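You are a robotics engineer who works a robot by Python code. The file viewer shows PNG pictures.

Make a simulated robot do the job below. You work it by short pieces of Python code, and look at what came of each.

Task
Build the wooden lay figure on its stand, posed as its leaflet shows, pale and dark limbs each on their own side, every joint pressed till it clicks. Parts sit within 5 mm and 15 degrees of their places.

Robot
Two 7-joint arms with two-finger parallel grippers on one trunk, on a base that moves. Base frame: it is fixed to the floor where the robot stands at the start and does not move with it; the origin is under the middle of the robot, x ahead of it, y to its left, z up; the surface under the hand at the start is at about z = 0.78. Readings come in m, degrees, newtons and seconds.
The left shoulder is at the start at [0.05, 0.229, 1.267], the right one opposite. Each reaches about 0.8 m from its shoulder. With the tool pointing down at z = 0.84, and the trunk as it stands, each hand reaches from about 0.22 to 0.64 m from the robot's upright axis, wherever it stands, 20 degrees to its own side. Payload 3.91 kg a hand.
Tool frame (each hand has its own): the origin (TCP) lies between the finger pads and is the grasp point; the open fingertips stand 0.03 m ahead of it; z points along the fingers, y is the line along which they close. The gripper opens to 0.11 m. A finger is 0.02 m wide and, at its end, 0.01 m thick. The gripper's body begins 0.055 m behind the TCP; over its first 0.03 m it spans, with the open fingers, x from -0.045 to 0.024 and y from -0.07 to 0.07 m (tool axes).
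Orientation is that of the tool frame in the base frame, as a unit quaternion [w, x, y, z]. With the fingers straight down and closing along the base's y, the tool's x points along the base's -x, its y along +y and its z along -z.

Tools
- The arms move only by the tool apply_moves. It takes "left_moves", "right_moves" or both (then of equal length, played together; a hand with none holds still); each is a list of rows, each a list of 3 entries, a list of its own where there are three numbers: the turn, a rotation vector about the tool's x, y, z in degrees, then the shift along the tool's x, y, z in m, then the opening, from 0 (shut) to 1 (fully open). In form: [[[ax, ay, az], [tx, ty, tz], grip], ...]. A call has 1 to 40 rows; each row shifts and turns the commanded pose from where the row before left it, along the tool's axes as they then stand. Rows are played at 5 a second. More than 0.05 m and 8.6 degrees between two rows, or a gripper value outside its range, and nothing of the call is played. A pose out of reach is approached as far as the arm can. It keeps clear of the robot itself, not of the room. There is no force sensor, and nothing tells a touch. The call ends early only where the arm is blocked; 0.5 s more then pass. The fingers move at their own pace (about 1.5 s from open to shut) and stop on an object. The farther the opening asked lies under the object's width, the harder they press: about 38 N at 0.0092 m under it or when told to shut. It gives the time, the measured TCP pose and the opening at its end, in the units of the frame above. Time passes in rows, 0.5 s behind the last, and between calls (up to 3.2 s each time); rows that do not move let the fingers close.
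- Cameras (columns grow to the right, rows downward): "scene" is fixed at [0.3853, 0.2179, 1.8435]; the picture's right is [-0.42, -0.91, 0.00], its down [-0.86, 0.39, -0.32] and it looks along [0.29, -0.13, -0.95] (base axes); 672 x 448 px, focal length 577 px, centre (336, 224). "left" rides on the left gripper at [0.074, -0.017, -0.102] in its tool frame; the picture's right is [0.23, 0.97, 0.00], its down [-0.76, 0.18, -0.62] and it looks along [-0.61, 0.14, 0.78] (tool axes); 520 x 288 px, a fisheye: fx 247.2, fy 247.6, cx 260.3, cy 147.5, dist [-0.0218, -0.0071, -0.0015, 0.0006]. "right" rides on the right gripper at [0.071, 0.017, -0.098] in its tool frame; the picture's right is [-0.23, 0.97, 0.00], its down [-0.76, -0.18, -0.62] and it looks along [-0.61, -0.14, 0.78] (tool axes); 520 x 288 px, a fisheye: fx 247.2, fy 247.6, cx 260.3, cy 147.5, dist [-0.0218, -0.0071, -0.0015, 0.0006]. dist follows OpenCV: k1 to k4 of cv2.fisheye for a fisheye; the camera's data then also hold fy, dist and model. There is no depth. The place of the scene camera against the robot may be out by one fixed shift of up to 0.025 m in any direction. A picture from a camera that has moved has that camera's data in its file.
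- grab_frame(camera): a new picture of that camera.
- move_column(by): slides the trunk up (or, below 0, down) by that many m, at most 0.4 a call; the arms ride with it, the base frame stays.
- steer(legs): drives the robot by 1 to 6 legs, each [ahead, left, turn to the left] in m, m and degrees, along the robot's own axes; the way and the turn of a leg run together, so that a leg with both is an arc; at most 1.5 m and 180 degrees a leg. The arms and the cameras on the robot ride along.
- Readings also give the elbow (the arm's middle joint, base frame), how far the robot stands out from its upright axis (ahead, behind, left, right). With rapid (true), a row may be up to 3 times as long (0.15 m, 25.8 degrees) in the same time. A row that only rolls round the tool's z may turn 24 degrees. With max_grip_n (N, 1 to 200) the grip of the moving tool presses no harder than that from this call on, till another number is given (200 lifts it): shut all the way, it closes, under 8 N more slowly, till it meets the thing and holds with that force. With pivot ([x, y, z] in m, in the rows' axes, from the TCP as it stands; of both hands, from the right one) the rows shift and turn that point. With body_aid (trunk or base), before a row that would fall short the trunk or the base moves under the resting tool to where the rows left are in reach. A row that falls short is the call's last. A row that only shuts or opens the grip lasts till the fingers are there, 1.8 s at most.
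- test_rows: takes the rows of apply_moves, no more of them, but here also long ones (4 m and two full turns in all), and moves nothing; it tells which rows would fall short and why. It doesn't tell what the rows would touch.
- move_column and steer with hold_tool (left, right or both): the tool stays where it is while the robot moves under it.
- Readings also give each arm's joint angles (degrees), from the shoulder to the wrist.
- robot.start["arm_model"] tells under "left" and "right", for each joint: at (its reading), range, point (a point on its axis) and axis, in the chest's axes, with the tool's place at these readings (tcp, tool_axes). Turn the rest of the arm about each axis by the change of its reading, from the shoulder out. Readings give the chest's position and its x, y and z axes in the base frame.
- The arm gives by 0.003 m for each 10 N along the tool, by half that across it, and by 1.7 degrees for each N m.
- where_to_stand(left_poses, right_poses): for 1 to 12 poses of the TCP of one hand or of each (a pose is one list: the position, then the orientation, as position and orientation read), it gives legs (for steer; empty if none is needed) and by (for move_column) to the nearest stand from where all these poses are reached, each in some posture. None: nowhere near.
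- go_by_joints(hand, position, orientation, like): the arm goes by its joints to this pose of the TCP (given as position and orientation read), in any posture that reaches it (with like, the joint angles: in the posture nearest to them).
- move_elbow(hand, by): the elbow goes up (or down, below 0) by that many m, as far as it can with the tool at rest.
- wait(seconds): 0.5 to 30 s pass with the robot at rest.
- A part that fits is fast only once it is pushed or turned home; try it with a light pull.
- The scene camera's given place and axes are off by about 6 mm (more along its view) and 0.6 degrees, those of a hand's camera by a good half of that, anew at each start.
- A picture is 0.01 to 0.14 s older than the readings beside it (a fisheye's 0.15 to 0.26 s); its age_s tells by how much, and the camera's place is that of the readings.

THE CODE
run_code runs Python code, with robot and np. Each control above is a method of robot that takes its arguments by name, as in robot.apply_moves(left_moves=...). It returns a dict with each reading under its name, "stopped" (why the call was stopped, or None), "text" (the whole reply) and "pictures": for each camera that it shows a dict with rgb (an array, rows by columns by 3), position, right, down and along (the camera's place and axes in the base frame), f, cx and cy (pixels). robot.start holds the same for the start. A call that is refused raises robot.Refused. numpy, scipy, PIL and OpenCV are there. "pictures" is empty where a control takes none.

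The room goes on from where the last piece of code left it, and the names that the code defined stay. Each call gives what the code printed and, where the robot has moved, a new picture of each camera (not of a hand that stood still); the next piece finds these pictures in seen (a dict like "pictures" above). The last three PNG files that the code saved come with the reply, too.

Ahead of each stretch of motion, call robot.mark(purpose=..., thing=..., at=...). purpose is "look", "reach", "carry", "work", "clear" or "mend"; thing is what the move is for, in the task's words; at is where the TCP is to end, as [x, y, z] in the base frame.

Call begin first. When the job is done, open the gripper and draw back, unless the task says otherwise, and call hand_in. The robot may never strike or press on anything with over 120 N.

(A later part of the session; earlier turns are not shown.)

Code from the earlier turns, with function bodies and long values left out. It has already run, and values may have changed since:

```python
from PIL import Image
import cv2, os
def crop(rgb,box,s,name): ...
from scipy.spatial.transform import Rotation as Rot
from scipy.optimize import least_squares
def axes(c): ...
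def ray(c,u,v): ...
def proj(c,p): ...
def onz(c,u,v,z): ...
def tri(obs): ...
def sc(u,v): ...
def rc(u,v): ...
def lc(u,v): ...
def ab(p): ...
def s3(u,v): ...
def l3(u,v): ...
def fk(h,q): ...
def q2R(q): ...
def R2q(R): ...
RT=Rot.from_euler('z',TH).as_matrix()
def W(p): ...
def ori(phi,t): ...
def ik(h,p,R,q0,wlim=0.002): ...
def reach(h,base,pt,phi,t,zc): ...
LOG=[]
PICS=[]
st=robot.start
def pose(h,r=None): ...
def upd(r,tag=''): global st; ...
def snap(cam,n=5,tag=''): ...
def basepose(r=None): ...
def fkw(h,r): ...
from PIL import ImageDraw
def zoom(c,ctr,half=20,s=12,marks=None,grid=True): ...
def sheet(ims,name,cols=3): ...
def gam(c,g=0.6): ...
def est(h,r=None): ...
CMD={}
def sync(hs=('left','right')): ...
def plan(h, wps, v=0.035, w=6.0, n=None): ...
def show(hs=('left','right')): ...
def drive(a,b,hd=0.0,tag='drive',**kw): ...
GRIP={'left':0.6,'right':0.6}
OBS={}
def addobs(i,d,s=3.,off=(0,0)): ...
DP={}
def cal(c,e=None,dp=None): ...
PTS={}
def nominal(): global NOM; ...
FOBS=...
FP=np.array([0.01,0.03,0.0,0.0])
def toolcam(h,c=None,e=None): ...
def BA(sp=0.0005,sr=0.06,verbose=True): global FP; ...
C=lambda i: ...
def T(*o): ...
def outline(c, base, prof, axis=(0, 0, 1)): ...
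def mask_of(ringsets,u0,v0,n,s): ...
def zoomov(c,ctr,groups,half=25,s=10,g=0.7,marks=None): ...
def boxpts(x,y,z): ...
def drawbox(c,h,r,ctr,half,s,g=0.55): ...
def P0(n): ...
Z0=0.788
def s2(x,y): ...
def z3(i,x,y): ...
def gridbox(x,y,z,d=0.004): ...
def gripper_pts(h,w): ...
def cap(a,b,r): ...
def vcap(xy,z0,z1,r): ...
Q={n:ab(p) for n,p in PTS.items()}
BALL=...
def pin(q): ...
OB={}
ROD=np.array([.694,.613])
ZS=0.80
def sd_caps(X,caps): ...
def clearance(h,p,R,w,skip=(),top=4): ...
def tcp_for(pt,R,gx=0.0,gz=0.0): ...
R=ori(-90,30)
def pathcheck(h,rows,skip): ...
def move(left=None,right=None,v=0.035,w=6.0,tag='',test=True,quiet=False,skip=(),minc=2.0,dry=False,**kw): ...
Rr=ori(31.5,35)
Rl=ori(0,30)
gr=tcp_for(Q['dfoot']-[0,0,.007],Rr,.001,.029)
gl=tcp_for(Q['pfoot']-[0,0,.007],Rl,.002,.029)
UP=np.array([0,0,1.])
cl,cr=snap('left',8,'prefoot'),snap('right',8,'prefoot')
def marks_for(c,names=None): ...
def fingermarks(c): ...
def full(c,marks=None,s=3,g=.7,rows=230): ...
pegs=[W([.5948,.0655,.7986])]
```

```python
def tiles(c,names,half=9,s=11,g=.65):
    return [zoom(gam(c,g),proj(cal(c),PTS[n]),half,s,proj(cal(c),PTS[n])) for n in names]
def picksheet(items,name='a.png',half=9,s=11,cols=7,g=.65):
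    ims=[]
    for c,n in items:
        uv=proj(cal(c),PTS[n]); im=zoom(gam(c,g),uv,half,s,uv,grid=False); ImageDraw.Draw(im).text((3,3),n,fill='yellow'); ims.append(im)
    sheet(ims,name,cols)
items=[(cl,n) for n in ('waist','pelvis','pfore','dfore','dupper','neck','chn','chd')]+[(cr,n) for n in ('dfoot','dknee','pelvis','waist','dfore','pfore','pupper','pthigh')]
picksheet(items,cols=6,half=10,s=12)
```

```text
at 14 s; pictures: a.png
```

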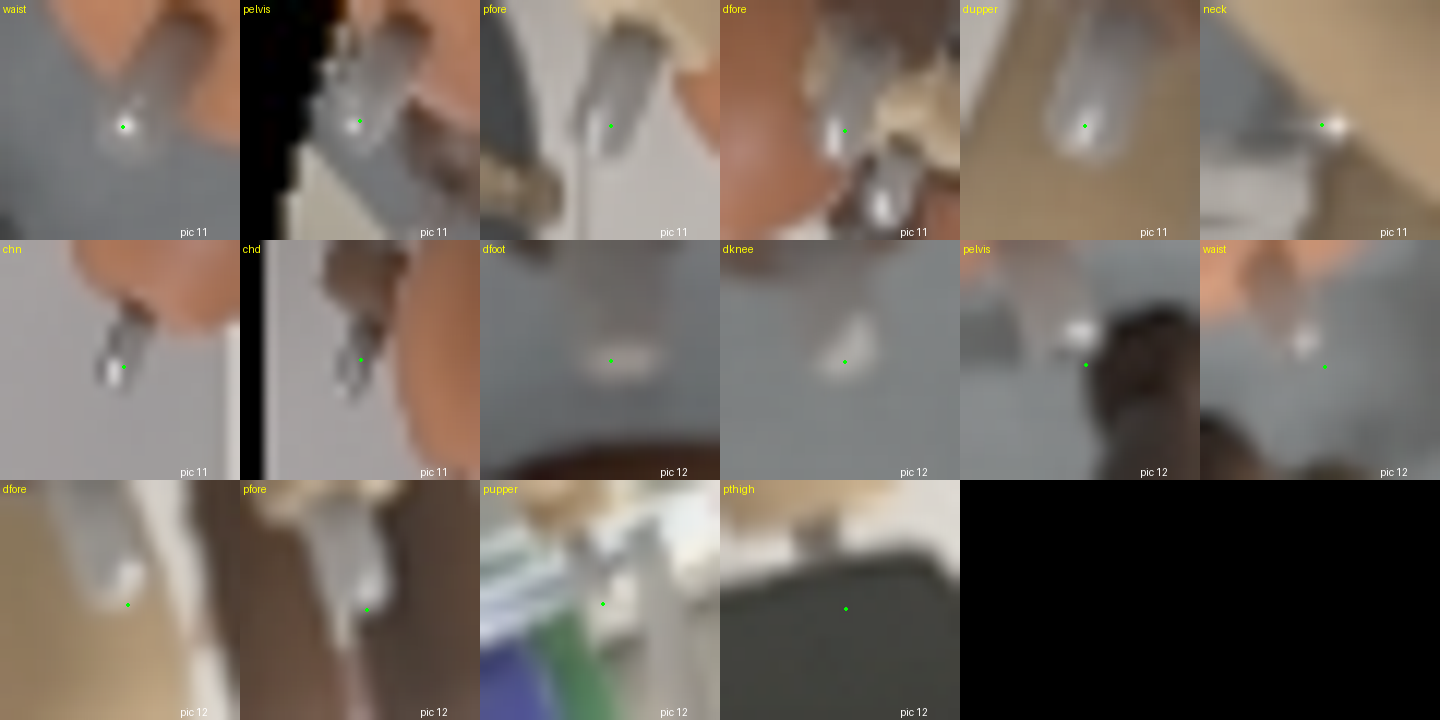

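```python
from scipy.ndimage import map_coordinates
def contour3d(c,base,prof,axis=(0,0,1),step=1.0):
    # returns ring params (profile position f, angle), 3D points, pixel points, pixel normals of a convex body of revolution
    prof=np.array(prof,float); ax=np.array(axis,float); ax=ax/np.linalg.norm(ax)
    d=c['position']-base; zc=d@ax; e1=d-zc*ax; rho=np.linalg.norm(e1); e1=e1/rho; e2=np.cross(ax,e1)
    ff=np.linspace(0,len(prof)-1,(len(prof)-1)*4+1); r=np.interp(ff,np.arange(len(prof)),prof[:,0]); z=np.interp(ff,np.arange(len(prof)),prof[:,1])
    th=np.linspace(0,2*np.pi,90,endpoint=False); F,Th=np.meshgrid(ff,th,indexing='ij')
    X=base+z[:,None,None]*ax+r[:,None,None]*(np.cos(Th)[...,None]*e1+np.sin(Th)[...,None]*e2)
    X=X.reshape(-1,3); F=F.ravel(); Th=Th.ravel()
    w=base+ax*prof[:,1].mean()-c['position']; w/=np.linalg.norm(w); a1=np.cross(w,ax+[1e-3,0,0]); a1/=np.linalg.norm(a1); a2=np.cross(w,a1)
    Y=X-c['position']; g=np.c_[Y@a1,Y@a2]/(Y@w)[:,None]*c['f']
    h=cv2.convexHull(g.astype(np.float32),returnPoints=False)[:,0]; h=np.r_[h,h[0]]
    L=np.r_[0,np.cumsum(np.linalg.norm(np.diff(g[h],axis=0),axis=1))]; s=np.arange(0,L[-1],step)
    k=np.searchsorted(L,s,'right')-1; t=((s-L[k])/np.maximum(L[k+1]-L[k],1e-9))
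    Xs=X[h[k]]*(1-t[:,None])+X[h[k+1]]*t[:,None]; Fs=F[h[k]]*(1-t)+F[h[k+1]]*t
    uv=proj(c,Xs); tg=np.roll(uv,-1,0)-np.roll(uv,1,0); n=np.c_[tg[:,1],-tg[:,0]]; n/=np.linalg.norm(n,axis=1)[:,None]
    if ((uv-uv.mean(0))*n).sum()<0: n=-n
    return Fs,Xs,uv,n
def woodness(col): return (col[...,0]-col[...,2])/(col.sum(-1)+30)
def find_edges(c,uv,n,rng=3.0,wood=True,minc=14):
    s=np.arange(-rng-2.5,rng+2.51,0.25); Pp=uv[:,None,:]+n[:,None,:]*s[None,:,None]; im=c['rgb'].astype(float)
    col=np.stack([map_coordinates(im[...,k],[Pp[...,1],Pp[...,0]],order=1,mode='nearest') for k in range(3)],-1)
    inside=(Pp[...,0].min(1)>1)&(Pp[...,0].max(1)<im.shape[1]-2)&(Pp[...,1].min(1)>1)&(Pp[...,1].max(1)<im.shape[0]-2)
    off=np.zeros(len(uv)); ok=np.zeros(len(uv),bool); M=np.array([[.33,.33,.33],[1.2,0,-1.2],[.6,-1.2,.6]]); lab=col@M.T; wd=woodness(col)
    for i in np.where(inside)[0]:
        g=np.linalg.norm(lab[i,6:]-lab[i,:-6],axis=1); j=np.arange(3,len(s)-3); m=np.abs(s[j])<=rng
        if wood: g=g*((wd[i,np.clip(j-7,0,None)]-wd[i,np.clip(j+7,None,len(s)-1)])>0.035)
        g=g*m*np.exp(-.5*(s[j]/(rng*1.2))**2); k=j[np.argmax(g)]
        if g.max()<minc*.5: continue
        ci=lab[i,k-7:k-4].mean(0); co=lab[i,k+5:k+8].mean(0); dd=ci-co
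        if np.linalg.norm(dd)<minc: continue
        al=np.clip((lab[i,k-6:k+7]-co)@dd/(dd@dd),0,1); off[i]=s[k-6]-.125+al.sum()*.25; ok[i]=True
    return off,ok
def blocked(c,X,skip=()):
    o=ab(c['position']); Xa=X@RT; bad=np.zeros(len(X),bool); d=Xa-o; L=np.linalg.norm(d,axis=1)
    S=(o+d[:,None,:]*np.linspace(.25,1.0,60)[None,:,None]).reshape(-1,3)
    for nme,caps in OB.items():
        if nme in skip: continue
        bad|=(sd_caps(S,caps).reshape(len(X),-1).min(1)<0.001)
    return bad
def sph(r,a=-75,b=75): return [(r*np.cos(t),r*np.sin(t)) for t in np.radians(np.linspace(a,b,11))]
def fit_sphere(c,ctr,r,skip,excl=None,prof=None):
    cc=cal(c); p=ctr.copy(); prof=prof or sph(r); k=1.0
    for it,rng in enumerate((3,2,1.5)):
        F,X,uv,n=contour3d(cc,p,np.array(prof)*k); off,ok=find_edges(c,uv,n,rng); ok&=~blocked(cc,X,skip)
        if excl is not None: ok&=excl(X-p)
        if ok.sum()<0.4*len(ok): return None
        w=p-cc['position']; w/=np.linalg.norm(w); a1=np.cross(w,[0,0,1]); a1/=np.linalg.norm(a1); a2=np.cross(w,a1)
        f=lambda x:((proj(cc,p+(X-p)*(1+x[2]*100)+a1*x[0]+a2*x[1])-uv)*n).sum(1)[ok]-off[ok]
        s=least_squares(f,np.zeros(3),x_scale=1e-3,loss='cauchy',f_scale=.25); p=p+a1*s.x[0]+a2*s.x[1]; k*=1+s.x[2]*100
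    return p,k,ok.mean(),np.median(np.abs(s.fun)),(uv+n*off[:,None])[ok]
SPH={'pkneeB':(W(Q['pknee']-[0,0,.0172]),.011,'pknee',None),'dkneeB':(W(Q['dknee']-[0,0,.0172]),.011,'dknee',None),'headB':(W([.7286,-.1076,.8134]),.017,'head',None)}
for n_,b in BALL.items():
    d=W(Q[n_]-[0,0,.016]-b); d/=np.linalg.norm(d); SPH[n_+'B']=(W(b),.0105,n_,(lambda Y,d=d:(Y@d)/np.linalg.norm(Y,axis=1)<0.45))
ims=[]; SO={}
for i in (2,5,6,7,8,10,11,12):
    for n_,(p,r,sk,ex) in SPH.items():
        uv=proj(C(i),p)
        if not(5<uv[0]<515 and 5<uv[1]<200): continue
        o=fit_sphere(PICS[i],p,r,[sk],ex,[(a,b*1.4) for a,b in sph(r)] if n_=='headB' else None)
        if o is None: continue
        SO[(i,n_)]=proj(C(i),o[0]); print(i,n_,np.round(SO[(i,n_)]-uv,2),round(o[1]*r*1000,2),round(o[2],2),round(o[3],2))
        hf=20 if n_=='headB' else 16; im=zoom(gam(PICS[i],.7),uv,hf,160//(2*hf),None,False); d=ImageDraw.Draw(im); s_=160//(2*hf)
        for e in o[4]: d.point(tuple((e-np.round(uv)+hf+.5)*s_),fill='lime')
        ims.append(im)
sheet(ims,'a.png',9)
```

```text
2 pkneeB [1.06 1.06] 10.95 1.0 0.12
2 dkneeB [0.2  0.24] 11.42 0.92 0.07
2 headB [0.37 0.66] 16.55 1.0 0.09
2 pforeB [0.46 0.47] 9.94 0.81 0.06
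2 dforeB [0.41 0.38] 10.55 0.57 0.05
5 dkneeB [0.12 0.5 ] 11.41 0.81 0.08
5 headB [0.24 0.02] 16.64 1.0 0.16
5 pupperB [0.14 0.3 ] 10.68 0.73 0.09
5 dupperB [0.03 0.08] 10.67 0.64 0.04
5 pforeB [ 0.16 -0.7 ] 9.4 0.64 0.06
6 pkneeB [1.03 0.34] 11.26 0.8 0.03
6 dkneeB [ 0.37 -0.02] 11.77 0.87 0.05
6 headB [0.53 0.52] 16.35 1.0 0.02
6 dforeB [1.02 0.3 ] 10.78 0.56 0.05
7 dkneeB [-0.25  0.58] 11.32 0.78 0.22
7 headB [-0.05 -0.65] 17.53 0.74 0.27
7 pupperB [-0.08  0.7 ] 10.4 0.69 0.09
7 dupperB [-0.26  0.22] 10.67 0.65 0.06
7 pforeB [-0.28 -0.1 ] 10.47 0.65 0.16
8 pkneeB [0.43 0.81] 11.8 1.0 0.13
8 dkneeB [ 0.06 -0.08] 11.32 0.89 0.07
8 headB [0.03 0.31] 16.72 1.0 0.27
8 pupperB [0.22 0.2 ] 10.74 0.66 0.06
8 dupperB [0.03 0.45] 10.71 0.73 0.06
8 pforeB [-0.1   0.16] 10.85 0.79 0.05
8 dforeB [0.23 0.08] 10.61 0.58 0.03
10 pkneeB [0.43 0.91] 11.28 1.0 0.17
10 dkneeB [ 0.23 -0.36] 11.18 0.84 0.1
10 headB [ 0.2  -0.04] 16.73 1.0 0.24
10 pupperB [1.6  1.17] 10.03 0.65 0.12
10 dupperB [-0.41  0.07] 10.6 0.73 0.05
10 pforeB [0.11 0.45] 10.08 0.78 0.2
10 dforeB [0.3  0.08] 10.23 0.43 0.08
11 pkneeB [-0.13  0.56] 11.78 0.51 0.04
11 headB [0.16 0.36] 16.37 0.6 0.27
11 dupperB [ 0.04 -0.13] 10.71 0.64 0.09
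11 pforeB [-0.32 -0.4 ] 10.71 0.65 0.1
12 dkneeB [-0.29 -1.96] 11.57 0.93 0.1
12 headB [-0.83 -2.53] 16.47 1.0 0.39
12 dupperB [-1.2  -1.27] 10.73 0.5 0.13
12 dforeB [-1.2 -2.4] 10.41 0.65 0.07
at 14 s; pictures: a.png
```

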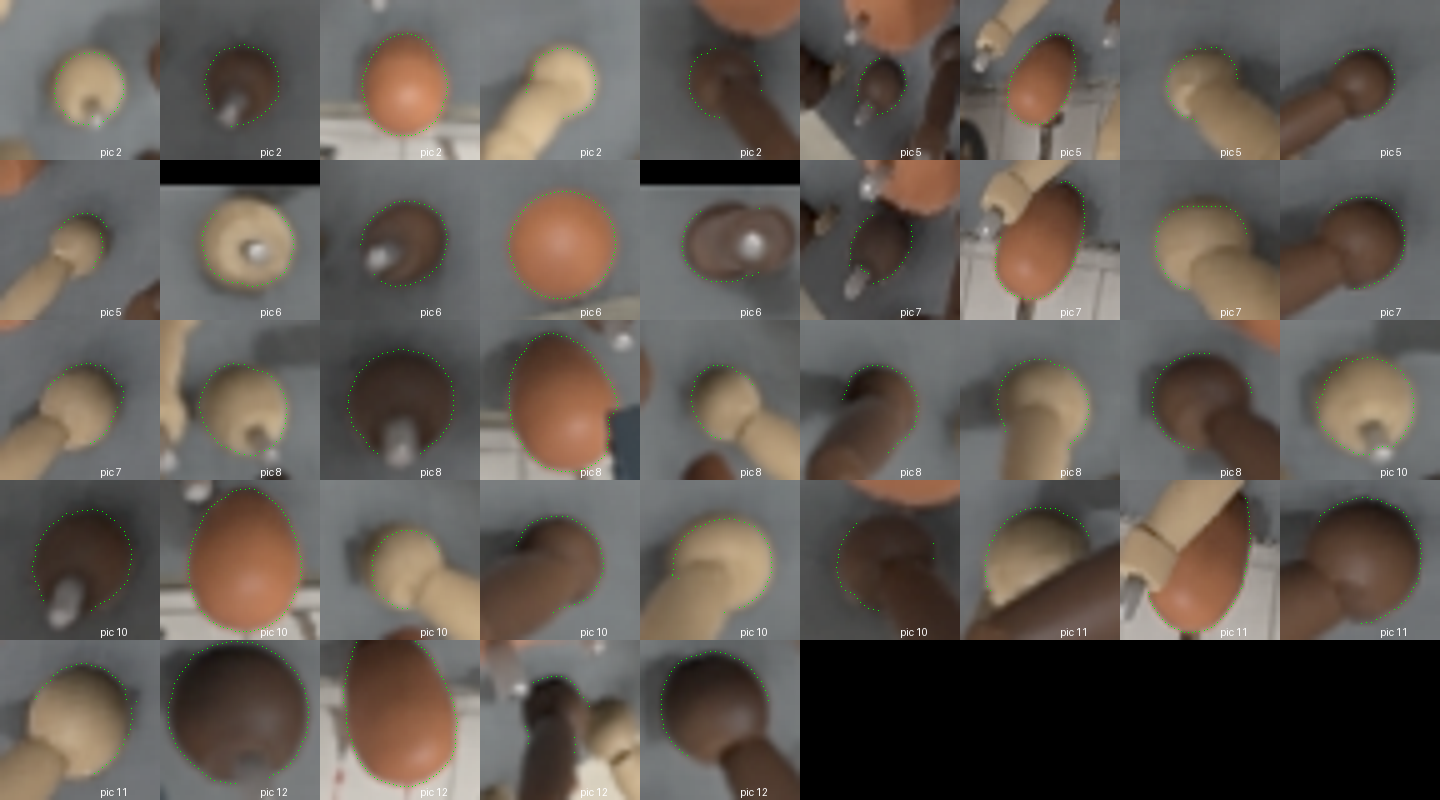

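```python
for k,uv in SO.items():
    if k in [(10,'pupperB'),(5,'pforeB'),(7,'headB'),(12,'dupperB'),(6,'dforeB'),(11,'pkneeB')]: continue
    OBS[k]=uv
for n_,(p,r,sk,ex) in SPH.items(): PTS[n_]=p
for c,d in ((cl,dict(waist=(0,1.2),pfore=(-.7,1.7),dupper=(-.2,1.6),chn=(-.8,.8),chd=(-.9,1.6))),(cr,dict(dfoot=(.6,0),dknee=(0,0),pelvis=(-1.6,-1.8),waist=(-2,-1.6),dfore=(-1,-.9),pfore=(-.7,-1.0)))):
    for n_,o in d.items(): OBS[(c['id'],n_)]=proj(cal(c),PTS[n_])+o
FOBS+=[(11,1,1,277.3,101.2),(12,-1,1,234.5,106.6),(12,1,1,272.5,98.7)]
nominal()
for n_ in BA(sp=0.0006): print(n_,ab(PTS[n_]),end='; ')
```

```text
left [ 3.63 -0.41 -2.32] [-0.08  0.18 -0.19] sd [0.33 1.   1.07] [0.17 0.1  0.08]
right [  2.15  -1.71 -12.83] [-0.12  0.11 -0.22] sd [0.4  1.03 1.07] [0.17 0.12 0.08]
scene [-9.59  9.41 13.86] [-0.42  0.13 -0.12] sd [7.01 8.43 5.  ] [0.45 0.4  0.14]
finger [ 0.0096  0.0287  0.0011 -0.0001] [[-0.4, -0.4], [0.4, 0.2], [-0.1, 0.4], [-0.2, -0.4], [-0.5, -0.5], [0.3, 0.0], [-0.1, 0.6], [-0.0, -0.1], [-0.4, 0.3], [0.5, -0.4], [-0.0, -0.7], [-0.0, 0.9], [-0.0, -0.0], [0.1, 0.1], [0.0, -0.0], [0.3, -0.1], [0.2, 0.0]]
0 scene rms 0.24 [-0.  0. -0.] [0. 0. 0.] []
1 left rms 0.36 [0.03 0.06 0.03] [-0.  0. -0.] []
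2 right rms 0.31 [ 0.99 -0.34  0.3 ] [-0.01 -0.03 -0.02] [('dupper', [0.7, 0.9])]
5 left rms 0.37 [-0.54  0.11  0.82] [-0.05 -0.   -0.03] [('dupper', [-0.5, 0.7])]
6 right rms 0.17 [-0.47  0.02  0.12] [ 0.01  0.02 -0.01] []
7 left rms 0.35 [ 0.42 -0.03 -0.33] [0.02 0.   0.01] [('pfore', [-0.0, 1.0]), ('pthigh', [0.1, -1.1])]
8 right rms 0.28 [ 0.12 -0.3  -0.89] [-0.04  0.01  0.02] []
10 right rms 0.23 [-0.39  0.47 -0.11] [-0.01  0.03  0.02] []
11 left rms 0.38 [ 0.27 -0.14 -0.89] [ 0.05 -0.    0.01] [('pforeB', [0.1, 1.0])]
12 right rms 0.4 [-0.28  0.15  0.95] [ 0.04 -0.04  0.  ] [('headB', [-0.2, 1.0])]
chd [ 0.7302 -0.2574  0.8391]; chn [ 0.7298 -0.2176  0.8569]; chp [ 0.7297 -0.1786  0.8386]; dfoot [ 0.6619 -0.2481  0.8159]; dfore [ 0.661  -0.1165  0.8547]; dforeB [ 0.6613 -0.1368  0.7971]; dknee [ 0.6709 -0.1983  0.8155]; dkneeB [ 0.6712 -0.1983  0.7974]; dshin [0.7288 0.0181 0.8676]; dthigh [0.729  0.0684 0.8658]; dupper [ 0.6601 -0.0014  0.8482]; dupperB [0.6601 0.0374 0.798 ]; headB [ 0.7296 -0.107   0.8123]; neck [0.6941 0.1065 0.8143]; pelvis [ 0.6056 -0.1209  0.8377]; pfoot [0.6097 0.0981 0.8153]; pfore [ 0.661  -0.0725  0.8547]; pforeB [ 0.6607 -0.0521  0.798 ]; pknee [ 0.6919 -0.0138  0.8148]; pkneeB [ 0.6927 -0.0128  0.7983]; pshin [0.7282 0.1174 0.8677]; pthigh [ 0.7279 -0.032   0.8667]; pupper [0.6597 0.1222 0.8474]; pupperB [0.6603 0.0835 0.7989]; waist [ 0.6084 -0.057   0.8182];
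at 14 s; pictures: none, as the robot has not moved
```

```python
for i in DP:
    c=PICS[i]
    if c['cam']=='scene': continue
    h=c['cam']; r=LOG[c['log']][1]; p,R=pose(h,r); pf,Rf,_=fkw(h,r)
    print(i,np.round(DP[i][:3]*1000,1),'tcp',np.round((p+R@NOM[h][0]-c['position'])*1000,1),'fk',np.round((pf+Rf@NOM[h][0]-c['position'])*1000,1),'rot',np.round(np.degrees(Rot.from_matrix(R@NOM[h][1]@axes(c).T).as_rotvec()),2))
def fuse(c):
    if c['cam']=='scene' or c.get('fused'): return c
    h=c['cam']; r=LOG[c['log']][1]; p,R=pose(h,r); pf,Rf,_=fkw(h,r); n0,A=NOM[h]
    Rm=Rot.from_matrix([R,Rf,axes(c)@A.T]).mean([.4,.2,.4]).as_matrix()
    pm=.4*p+.25*pf+.35*(c['position']-Rm@n0)
    c['raw']=(c['position'].copy(),axes(c)); c['tcp'],c['R']=pm,Rm
    c['position']=pm+Rm@n0; c['right'],c['down'],c['along']=(Rm@A).T; c['fused']=True; return c
for c in PICS: fuse(c)
_snap=snap
def snap(cam,n=8,tag=''): return fuse(_snap(cam,n,tag))
DP.clear()
names=BA(sp=0.0005)
for n_ in names: print(n_,ab(PTS[n_]),end='; ')
```

```text
1 [0.  0.1 0. ] tcp [-0.5  0.4  0.2] fk [ 0.7 -0.4  0.1] rot [ 0.03 -0.    0.05]
2 [ 1.  -0.3  0.3] tcp [ 1.8 -0.2  0.9] fk [1.1 0.  0.6] rot [ 0.08  0.07 -0.1 ]
5 [-0.5  0.1  0.8] tcp [0.6 1.5 0.6] fk [0.2 0.7 0.6] rot [-0.08 -0.    0.03]
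6 [-0.5  0.   0.1] tcp [ 0.4 -0.4  0.8] fk [-0.7  0.4  0.8] rot [-0.01 -0.01 -0.04]
7 [ 0.4 -0.  -0.3] tcp [ 0.6 -0.7 -1.2] fk [ 0.3 -1.1  0.2] rot [ 0.1  -0.01  0.03]
8 [ 0.1 -0.3 -0.9] tcp [-0.4 -0.4 -0.9] fk [-0.2 -0.9 -1. ] rot [-0.05 -0.01 -0.06]
10 [-0.4  0.5 -0.1] tcp [-1.5 -0.  -0.6] fk [-0.9  0.1 -0.1] rot [ 0.01 -0.12  0.04]
11 [ 0.3 -0.1 -0.9] tcp [ 0.5 -0.9  0.2] fk [ 0.9  0.2 -0.7] rot [-0.04 -0.05  0.2 ]
12 [-0.3  0.1  1. ] tcp [0.5 0.9 0. ] fk [ 1.   0.8 -1.3] rot [-0.06  0.07  0.1 ]
left [ 3.82 -0.73 -1.96] [-0.14  0.1  -0.17] sd [0.32 0.95 0.98] [0.17 0.1  0.07]
right [  2.12  -2.03 -12.26] [-0.17  0.12 -0.18] sd [0.39 0.98 0.96] [0.16 0.12 0.08]
scene [-9.88  9.13 14.55] [-0.4   0.14 -0.06] sd [7.01 8.4  4.9 ] [0.45 0.4  0.14]
finger [ 0.0096  0.029   0.001  -0.0002] [[-0.5, -0.3], [0.4, 0.2], [-0.0, 0.4], [-0.1, -0.5], [-0.5, -0.4], [0.3, 0.0], [-0.1, 0.5], [-0.0, 0.0], [-0.3, 0.4], [0.5, -0.5], [0.0, -0.7], [0.0, 0.9], [-0.1, -0.1], [0.1, 0.1], [-0.0, -0.0], [0.4, -0.1], [0.2, -0.0]]
0 scene rms 0.24 [ 0.  0. -0.] [0. 0. 0.] []
1 left rms 0.36 [0.15 0.05 0.05] [-0.   -0.01  0.01] []
2 right rms 0.3 [ 0.36 -0.33  0.08] [-0.02 -0.01 -0.01] [('dupper', [0.7, 0.9])]
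5 left rms 0.35 [-0.48 -0.11  0.36] [-0.03  0.01 -0.05] []
6 right rms 0.18 [-0.46  0.09 -0.06] [ 0.03  0.03 -0.02] []
7 left rms 0.34 [ 0.38  0.33 -0.01] [ 0.   -0.    0.03] [('pfore', [-0.0, 1.0]), ('pthigh', [0.1, -1.1])]
8 right rms 0.29 [ 0.25 -0.   -0.37] [-0.03 -0.01  0.03] []
10 right rms 0.24 [ 0.03  0.27 -0.04] [-0.02  0.02  0.01] []
11 left rms 0.39 [-0.03 -0.13 -1.  ] [ 0.08  0.01 -0.01] [('pforeB', [0.1, 1.0])]
12 right rms 0.43 [-0.23 -0.17  0.98] [ 0.04 -0.05 -0.01] [('headB', [-0.3, 1.2])]
chd [ 0.7303 -0.2573  0.8388]; chn [ 0.73   -0.2177  0.8566]; chp [ 0.7299 -0.1786  0.8383]; dfoot [ 0.6619 -0.2479  0.8157]; dfore [ 0.6613 -0.1165  0.8543]; dforeB [ 0.6616 -0.1368  0.7968]; dknee [ 0.671  -0.1982  0.8153]; dkneeB [ 0.6714 -0.1982  0.7972]; dshin [0.7292 0.018  0.8673]; dthigh [0.7295 0.0683 0.8656]; dupper [ 0.6605 -0.0014  0.8478]; dupperB [0.6606 0.0374 0.7977]; headB [ 0.7299 -0.107   0.8121]; neck [0.6946 0.1065 0.8141]; pelvis [ 0.606  -0.1209  0.8373]; pfoot [0.6103 0.0982 0.8149]; pfore [ 0.6614 -0.0726  0.8543]; pforeB [ 0.6612 -0.0521  0.7976]; pknee [ 0.6923 -0.0138  0.8145]; pkneeB [ 0.6931 -0.0129  0.798 ]; pshin [0.7287 0.1174 0.8675]; pthigh [ 0.7283 -0.0321  0.8664]; pupper [0.6603 0.1222 0.8471]; pupperB [0.6609 0.0835 0.7986]; waist [ 0.6088 -0.057   0.8178];
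at 14 s; pictures: none, as the robot has not moved
```

```python
def fit_body(cams,base,prof,free=(0,1,2),excl=None,skip=(),rfree=False,zfree=False,axis=(0,0,1),tiltfree=False,rngs=(4,2.5,1.5),prior=None,wood=True,minc=14,occl=True,mask=None):
    # cams: calibrated camera dicts. base in world; free: table axes that may change
    base=np.array(base,float); prof=np.array(prof,float); ax=np.array(axis,float); b0=base.copy(); prof0=prof.copy(); nr=len(prof)
    for rng in rngs:
        E=[]
        for c in cams:
            F,X,uv,n=contour3d(c,base,prof,ax); off,ok=find_edges(c,uv,n,rng,wood,minc)
            if occl: ok&=~blocked(c,X,skip)
            if excl is not None: ok&=excl((X-base)@RT)
            if mask is not None: ok&=mask(c,X,uv,n)
            Y=X-base; z=Y@ax; rad=Y-z[:,None]*ax; rad/=np.maximum(np.linalg.norm(rad,axis=1),1e-9)[:,None]
            E.append((c,F[ok],Y[ok],rad[ok],(uv+n*off[:,None])[ok],n[ok]))
        def un(x):
            d=np.zeros(3); d[list(free)]=x[:len(free)]; k=len(free); dr=np.zeros(nr); tl=np.zeros(3); zs=0.
            if rfree=='all': dr=x[k:k+nr]; k+=nr
            elif rfree: dr=np.full(nr,x[k]); k+=1
            if zfree: zs=x[k]*20; k+=1
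            if tiltfree: tl=W([x[k]*20,x[k+1]*20,0])
            return W(d),dr,zs,tl
        def f(x):
            d,dr,zs,tl=un(x); res=[]
            for c,F,Y,rad,e,n in E:
                if len(F)==0: continue
                Y2=Y+rad*np.interp(F,np.arange(nr),dr)[:,None]+(Y@ax)[:,None]*ax*zs; Y2=Y2+np.cross(tl,Y2)
                res.append(((proj(c,base+d+Y2)-e)*n).sum(1))
            if rfree=='all': res.append((prof[:,0]+dr-prof0[:,0])/0.003)
            res.append(x/0.02)
            if prior is not None: res.append(ab(base+d-b0)/np.array(prior)*0.5)
            return np.concatenate(res)
        nx=len(free)+(nr if rfree=='all' else int(bool(rfree)))+int(zfree)+2*int(tiltfree)
        s=least_squares(f,np.zeros(nx),x_scale=1e-3,loss='cauchy',f_scale=.35); d,dr,zs,tl=un(s.x)
        base=base+d; prof=prof+np.c_[dr,prof[:,1]*zs]; ax=ax+np.cross(tl,ax); ax/=np.linalg.norm(ax)
    sd=np.sqrt(np.diag(np.linalg.inv(s.jac.T@s.jac)))*.4
    return dict(base=base,prof=prof,axis=ax,n=[len(e[1]) for e in E],med=float(np.median(np.abs(s.fun))),sd=np.round(sd*1000,2),edges=[e[4] for e in E])
def fitview(c,fit,k=0,half=22,s=9,g=.6,pin=None,extra=()):
    b,prof,ax=fit['base'],fit['prof'],fit['axis']; ctr=proj(c,b+ax*(prof[-1,1]*.6))
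    gs=[[outline(c,b,prof,ax)]]
    if pin is not None: gs.append([outline(c,b+ax*prof[-1,1],pin,ax)])
    im=zoomov(c,ctr,gs+list(extra),half,s,g); d=ImageDraw.Draw(im)
    if k is not None:
        for e in fit['edges'][k]:
            x,y=(e-np.round(ctr)+half+.5)*s; d.ellipse([x-1,y-1,x+1,y+1],fill='red')
    return im
PINP=[(0.0028,0),(0.0028,0.0078),(0.0018,0.009)]
HEEL=[(0.0085,0),(0.0097,0.004),(0.0097,0.009),(0.0085,0.015),(0.006,0.02)]
td=np.array([-np.cos(np.radians(31.5)),-np.sin(np.radians(31.5)),0])
exd=lambda Y:((Y@td)<0.003)&~((Y[:,2]>0.019)&(np.abs(Y@np.cross(td,[0,0,1]))<0.004))
cams=[C(i) for i in (2,6,8,10,12)]
fd=fit_body(cams,W([.6619,-.2479,.7865]),HEEL,excl=exd,skip=['dfoot'],rfree='all'); print(ab(fd['base']),fd['prof'].T,fd['n'],fd['med'],fd['sd'])
p0=onz(C(11),285.2,100.5,0.815); p0[2]=fd['base'][2]; print(ab(p0))
fp=fit_body([C(11)],p0,fd['prof'],free=(0,1),excl=lambda Y:Y[:,1]>-0.003,skip=['pfoot']); print(ab(fp['base']),fp['n'],fp['med'],fp['sd'])
sheet([fitview(cams[k],fd,k,pin=PINP) for k in (2,3,4)]+[fitview(C(11),fp,0,half=28,s=7,pin=PINP),fitview(C(12),fp,None,half=16,s=12,pin=PINP)],'a.png')
```

```text
[ 0.6618 -0.2476  0.7867] [[0.007  0.0094 0.0094 0.0083 0.0058]
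 [0.     0.004  0.009  0.015  0.02  ]] [21, 19, 24, 29, 53] 0.19122929791420346 [0.14 0.09 0.4  0.41 0.16 0.13 0.15 0.29]
[0.6173 0.1184 0.7867]
[0.617  0.1184 0.7867] [38] 0.1278624388460508 [0.24 0.08]
at 14 s; pictures: a.png
```

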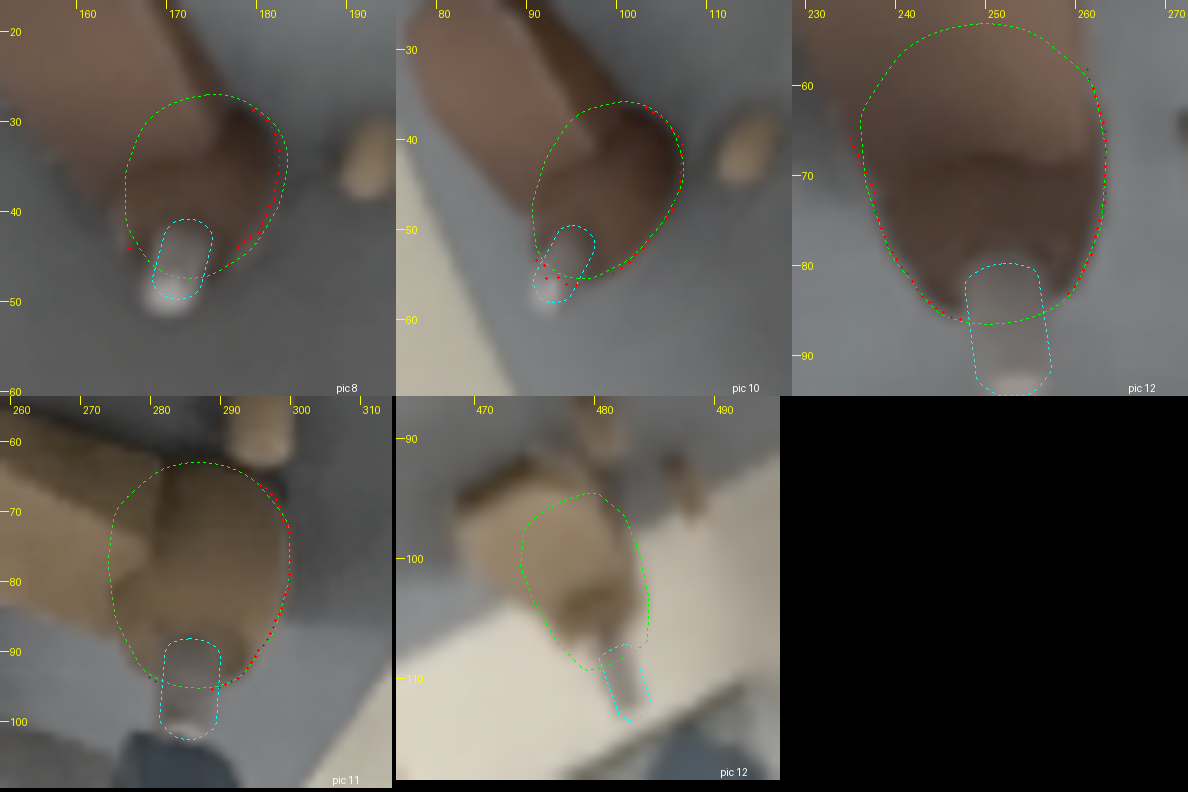

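```python
toe=ab((onz(C(11),238,59,.7935)+onz(C(11),236.3,69.3,.7935))/2); wide=ab((onz(C(11),251,60.5,.7965)+onz(C(11),247.5,77,.7965))/2)
print(toe-ab(fp['base']),wide-ab(fp['base']))
toe2=ab((onz(C(12),228.5,32.5,.7925)+onz(C(12),250.5,30,.7925))/2); d=toe2-ab(fd['base']); print(d,np.degrees(np.arctan2(-d[1],-d[0])))
def true_tcp(c): return c['tcp']+DP.get(c['id'],np.zeros(6))[:3]
def goal(c,desired): return CMD[c['cam']][0]+desired-true_tcp(c)
Q['pfoot']=ab(fp['base'])+[0,0,.029]; Q['dfoot']=ab(fd['base'])+[0,0,.029]
OB['pfoot']=[vcap(Q['pfoot'],.79,.797,.0095),pin(Q['pfoot']-[0,0,.0027])]
gl=goal(cl,tcp_for(Q['pfoot']-[0,0,.0075],Rl,.002,.029)); gr=goal(cr,tcp_for(Q['dfoot']-[0,0,.0075],Rr,.001,.029))
print(ab(gl-CMD['left'][0]),ab(gr-CMD['right'][0]))
robot.mark(purpose='reach',thing='feet',at=gr.tolist())
move(left=[(gl+UP*.014,Rl,0.18),(gl,Rl,0.14)],right=[(gr+UP*.012,Rr,0.18),(gr,Rr,0.14)],v=0.012,skip=['pfoot','dfoot'],tag='at feet')
cl,cr=snap('left',8,'atfoot'),snap('right',8,'atfoot')
sheet([zoomov(c,(255,100),[[outline(cal(c),f['base'],f['prof'])],[outline(cal(c),f['base']+UP*.02,PINP)]],45,8,.6,fingermarks(c)) for c,f in ((cl,fp),(cr,fd))],'a.png',2)
```

```text
[-0.001  -0.0372  0.0068] [-0.002  -0.0282  0.0098]
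[-0.0323 -0.0174  0.0058] 28.25312731518015
[ 0.0076  0.021  -0.0221] [-0.0009 -0.0007 -0.0221]
left rows 4 min clearance (12.7, 'finger', 'pegs', 3)
right rows 4 min clearance (13.3, 'wrist', 'wall', 1)
left at [0.6025 0.117  0.842 ] err mm [-1.9 -1.9  7.5] deg [ 0.2 -0.7  0.1] w 0.0154 elbow [0.497 0.406 1.09 ] q [54.3, -13.8, -103.4, 69.5, 26.8, -78.8, 98.8]
right at [ 0.6472 -0.2567  0.832 ] err mm [-0.8  1.2 -0.1] deg [-0.2 -0.1  0.3] w 0.0156 elbow [ 0.292 -0.204  1.076] q [3.6, 52.2, -3.8, 63.5, 87.7, -55.6, -65.3]
at 16 s; pictures: scene, right, left, a.png
```

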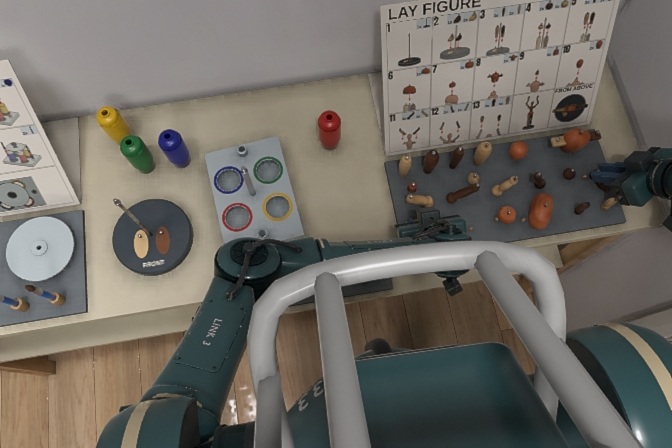

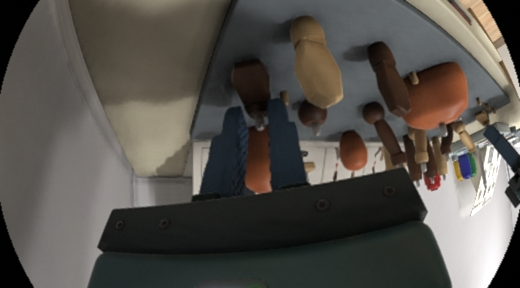

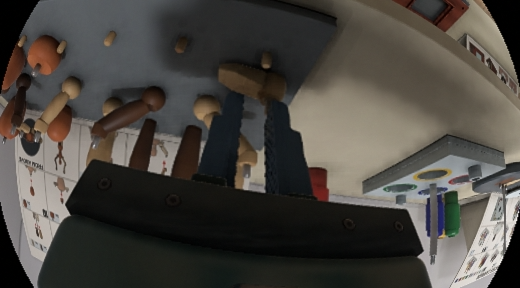

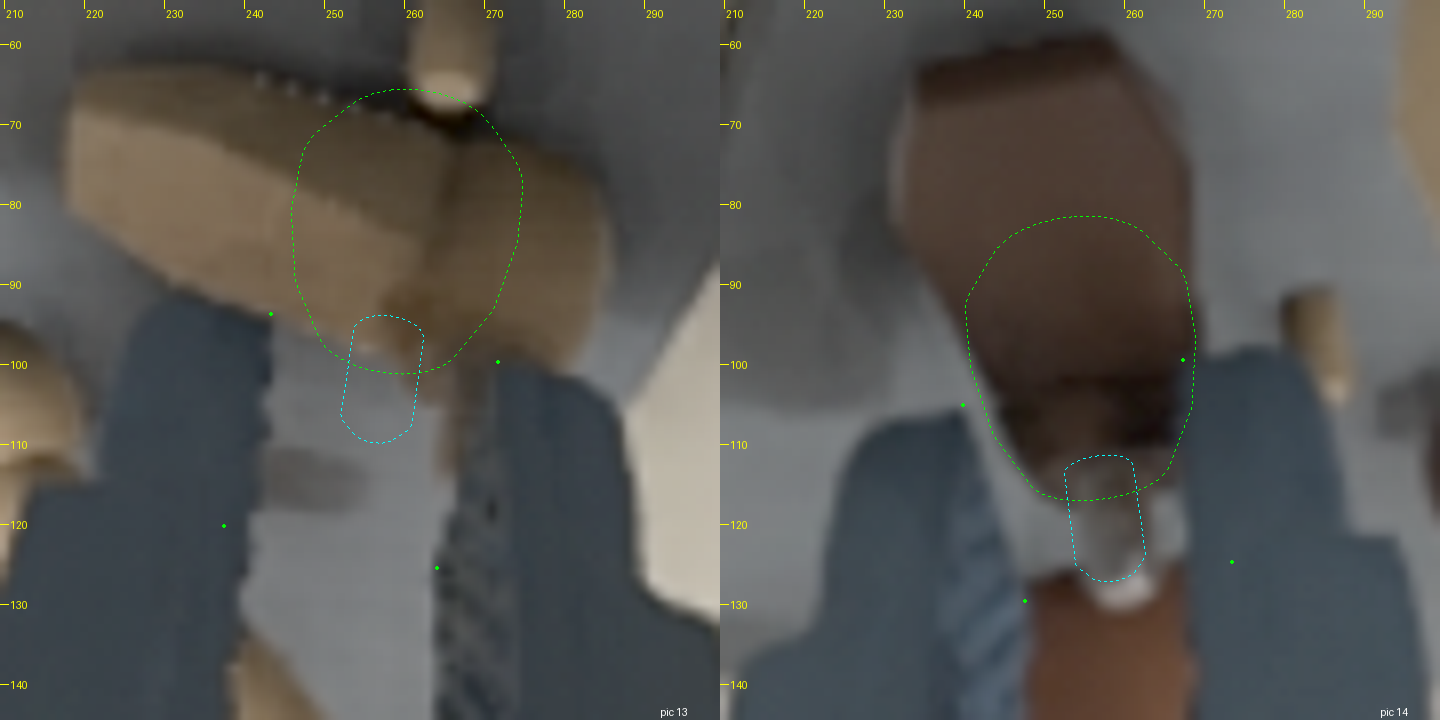

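```python
robot.mark(purpose='mend',thing='pale foot',at=(CMD['left'][0]+UP*.014).tolist())
move(left=[(CMD['left'][0]+UP*.014,None,0.18)],right=[(CMD['right'][0],None,0.0)],v=0.005,test=False,tag='close R, lift L')
upd(robot.wait(seconds=1.0),'wait'); show()
cl,cr=snap('left',8,'atfoot2'),snap('right',8,'held dfoot')
p0=onz(cal(cl),268,110,0.8157); p0[2]=fd['base'][2]
sheet([zoomov(c,(255,100),[[outline(cal(c),f['base'],f['prof'])],[outline(cal(c),f['base']+UP*.02,PINP)]],45,8,.6,fingermarks(c)) for c,f in ((cl,fp),(cr,fd))],'a.png',2)
```

```text
left at [0.6039 0.1186 0.8492] err mm [-0.6 -0.3  0.8] deg [-0.1  0.1  0. ] w 0.0192 elbow [0.499 0.404 1.09 ] q [54.9, -12.9, -102.3, 71.3, 27.6, -79.6, 98.3]
right at [ 0.6493 -0.2574  0.8322] err mm [1.3 0.5 0.1] deg [-0.1 -0.   0.2] w 0.0047 elbow [ 0.291 -0.205  1.077] q [3.6, 52.3, -3.8, 63.5, 87.8, -55.7, -65.2]
left at [0.604  0.1185 0.8492] err mm [-0.5 -0.4  0.7] deg [-0.2  0.1  0. ] w 0.0192 elbow [0.499 0.404 1.09 ] q [54.9, -12.9, -102.3, 71.3, 27.6, -79.5, 98.2]
right at [ 0.6497 -0.2577  0.8327] err mm [1.8 0.2 0.6] deg [-0.1 -0.1  0.2] w 0.0047 elbow [ 0.293 -0.203  1.078] q [3.7, 52.3, -3.7, 63.5, 87.8, -55.7, -65.2]
at 19 s; pictures: scene, right, left, a.png
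```

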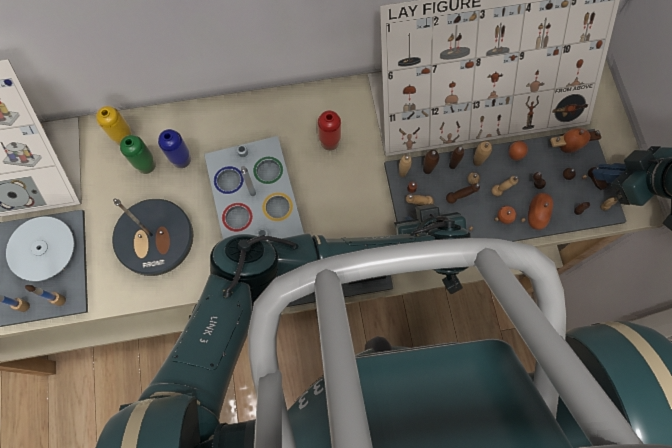

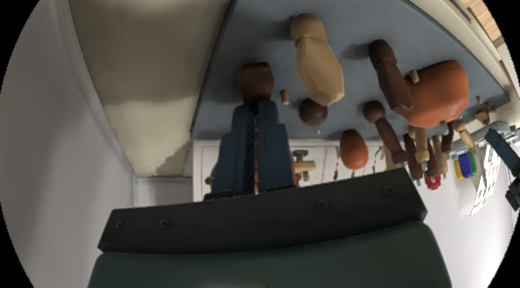

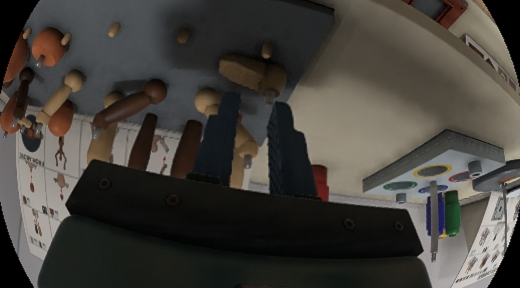

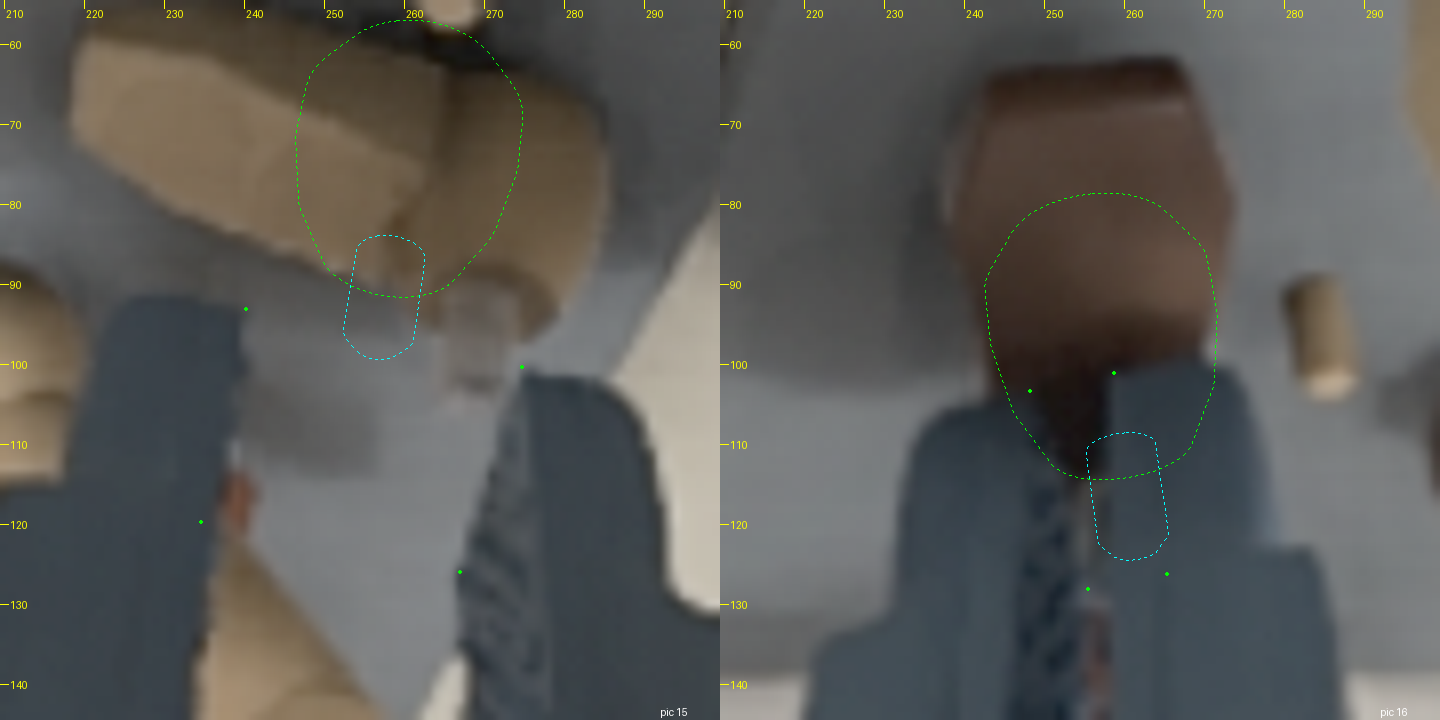

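```python
p0=onz(cal(cl),268.3,102.5,0.8157); p0[2]=0.7867
fp=fit_body([cal(cl)],p0,fd['prof'],free=(0,1),excl=lambda Y:(Y[:,1]>-0.003)&(Y[:,2]>0.003),skip=['pfoot','pegs']); print(ab(fp['base']),fp['n'],fp['med'],fp['sd'])
fitview(cal(cl),fp,0,half=28,s=9,pin=PINP).save('a.png')
Q['pfoot']=ab(fp['base'])+[0,0,.029]
gl=goal(cl,tcp_for(Q['pfoot']-[0,0,.0075],Rl,.002,.029)); print(ab(gl-CMD['left'][0]))
robot.mark(purpose='reach',thing='pale foot',at=gl.tolist())
move(left=[(gl+UP*.012,Rl,0.18),(gl,Rl,0.16)],v=0.005,skip=['pfoot','dfoot'],tag='at pfoot')
cl=snap('left',8,'atfoot3')
zoomov(cl,(255,100),[[outline(cal(cl),fp['base'],fp['prof'])],[outline(cal(cl),fp['base']+UP*.02,PINP)]],45,7,.6,fingermarks(cl)).save('b.png')
```

```text
[0.6213 0.1274 0.7867] [37] 0.17933029795267427 [0.19 0.08]
[ 0.0044  0.0091 -0.0148]
left rows 6 min clearance (15.1, 'finger', 'table', 5)
left at [0.6075 0.1289 0.8348] err mm [-1.3  0.9  1.2] deg [-0.2 -0.   0. ] w 0.0177 elbow [0.498 0.415 1.09 ] q [54.3, -11.8, -103.8, 70.3, 27.0, -77.0, 98.8]
at 20 s; pictures: scene, left, a.png, b.png
```

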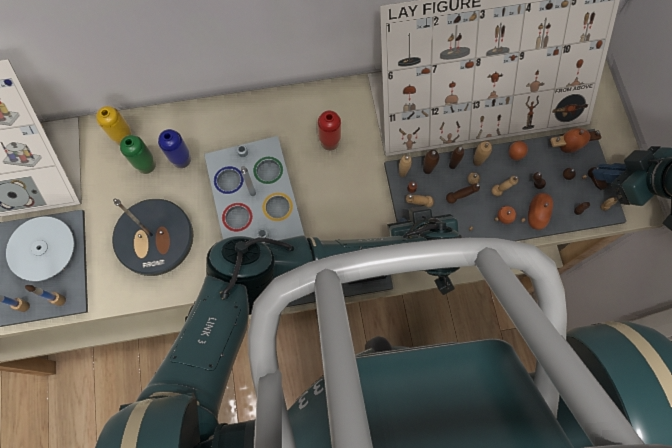

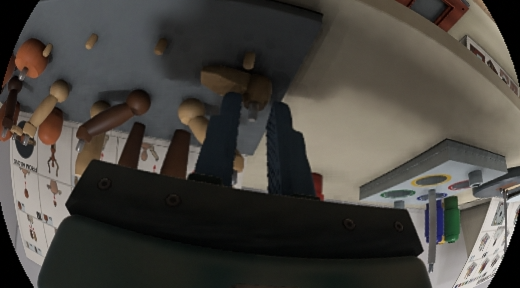

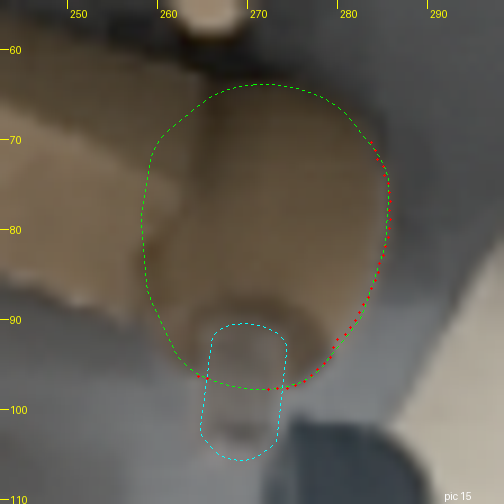

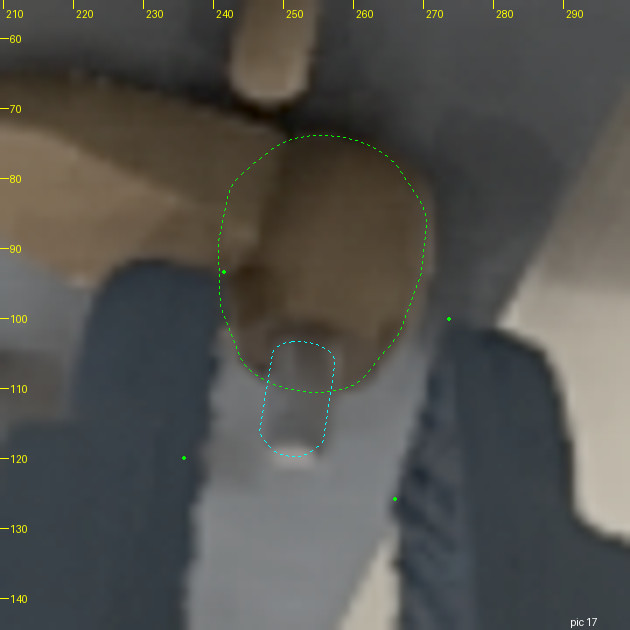

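```python
HELD={'left':None,'right':None}
_gp=gripper_pts
def gripper_pts(h,w):
    G=_gp(h,max(w,HW[h]))
    if HELD[h] is not None: G['part']=HELD[h]
    return G
HW={'left':0.,'right':0.}
def hold(h,name):
    p,R=CMD[h]; X=[]; th=np.linspace(0,2*np.pi,12,endpoint=False)
    for a,b,r in OB.pop(name):
        for u in np.linspace(0,1,6):
            c0=a+(b-a)*u
            X+= [c0+r*np.array([np.cos(t)*np.cos(e),np.sin(t)*np.cos(e),np.sin(e)]) for t in th for e in (-1.2,-.6,0,.6,1.2)]
    X=np.array(X); X[:,2]=np.maximum(X[:,2],0.7867)
    HELD[h]=(X@RT.T-p)@R; HW[h]=st[h+'_grip_width']
def shut(hs,tag='shut',**kw):
    r=upd(robot.apply_moves(**{h+'_moves':[[[0,0,0],[0,0,0],0.0]] for h in hs},**kw),tag)
    for h in hs: GRIP[h]=0.
    show(hs)
robot.mark(purpose='reach',thing='pale foot',at=CMD['left'][0].tolist())
shut(['left'])
OB['pfoot']=[vcap(Q['pfoot'],.79,.797,.0095),cap(Q['pfoot']+[0,-.01,-.022],Q['pfoot']+[0,-.028,-.027],.01),pin(Q['pfoot']-[0,0,.0027])]
assert 0.002<st['left_grip_width']<0.007
hold('left','pfoot'); hold('right','dfoot')
cl=snap('left',8,'held pfoot on mat')
pl_,pr_=CMD['left'][0],CMD['right'][0]
carL=(W([0.555,0.44,0.985]),ori(-55,30),0.); carR=(W([0.555,0.12,0.94]),ori(15,35),0.)
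robot.mark(purpose='carry',thing='feet',at=carR[0].tolist())
move(left=[(pl_+UP*.05,None,0),(pl_+UP*.11+W([-.04,.08,0]),ori(-12,30),0),carL],right=[(pr_+UP*.045+W([0,.005,0]),None,0),(pr_+UP*.11+W([-.03,.06,0]),ori(28,35),0),carR],minc=-3,tag='carry feet')
cl,cr=snap('left',8,'carry feet'),snap('right',8,'carry feet')
sheet([zoom(gam(c,.6),(255,90),45,8,fingermarks(c)) for c in (cl,cr)],'a.png',2)
```

```text
left at [0.6065 0.1277 0.8364] err mm [-2.3 -0.3  2.7] deg [-0.3 -0.1 -0.1] w 0.0042 elbow [0.503 0.415 1.092] q [54.4, -11.7, -103.7, 70.8, 27.0, -77.3, 98.9]
left rows 16 min clearance (8.3, 'part', 'table', 0)
right rows 16 min clearance (8.9, 'part', 'table', 0)
left at [0.5545 0.4401 0.9854] err mm [-0.5  0.1  0.4] deg [-0.1 -0.1  0.3] w 0.0042 elbow [0.391 0.781 1.254] q [87.2, 68.3, -116.0, 135.6, 55.7, -42.8, 23.6]
right at [0.5546 0.1195 0.9408] err mm [-0.4 -0.5  0.8] deg [-0.   0.1  0.1] w 0.0047 elbow [ 0.244 -0.102  0.993] q [-6.5, 29.1, -29.5, 136.9, 6.8, -82.9, 27.4]
at 25 s; pictures: scene, right, left, a.png
```

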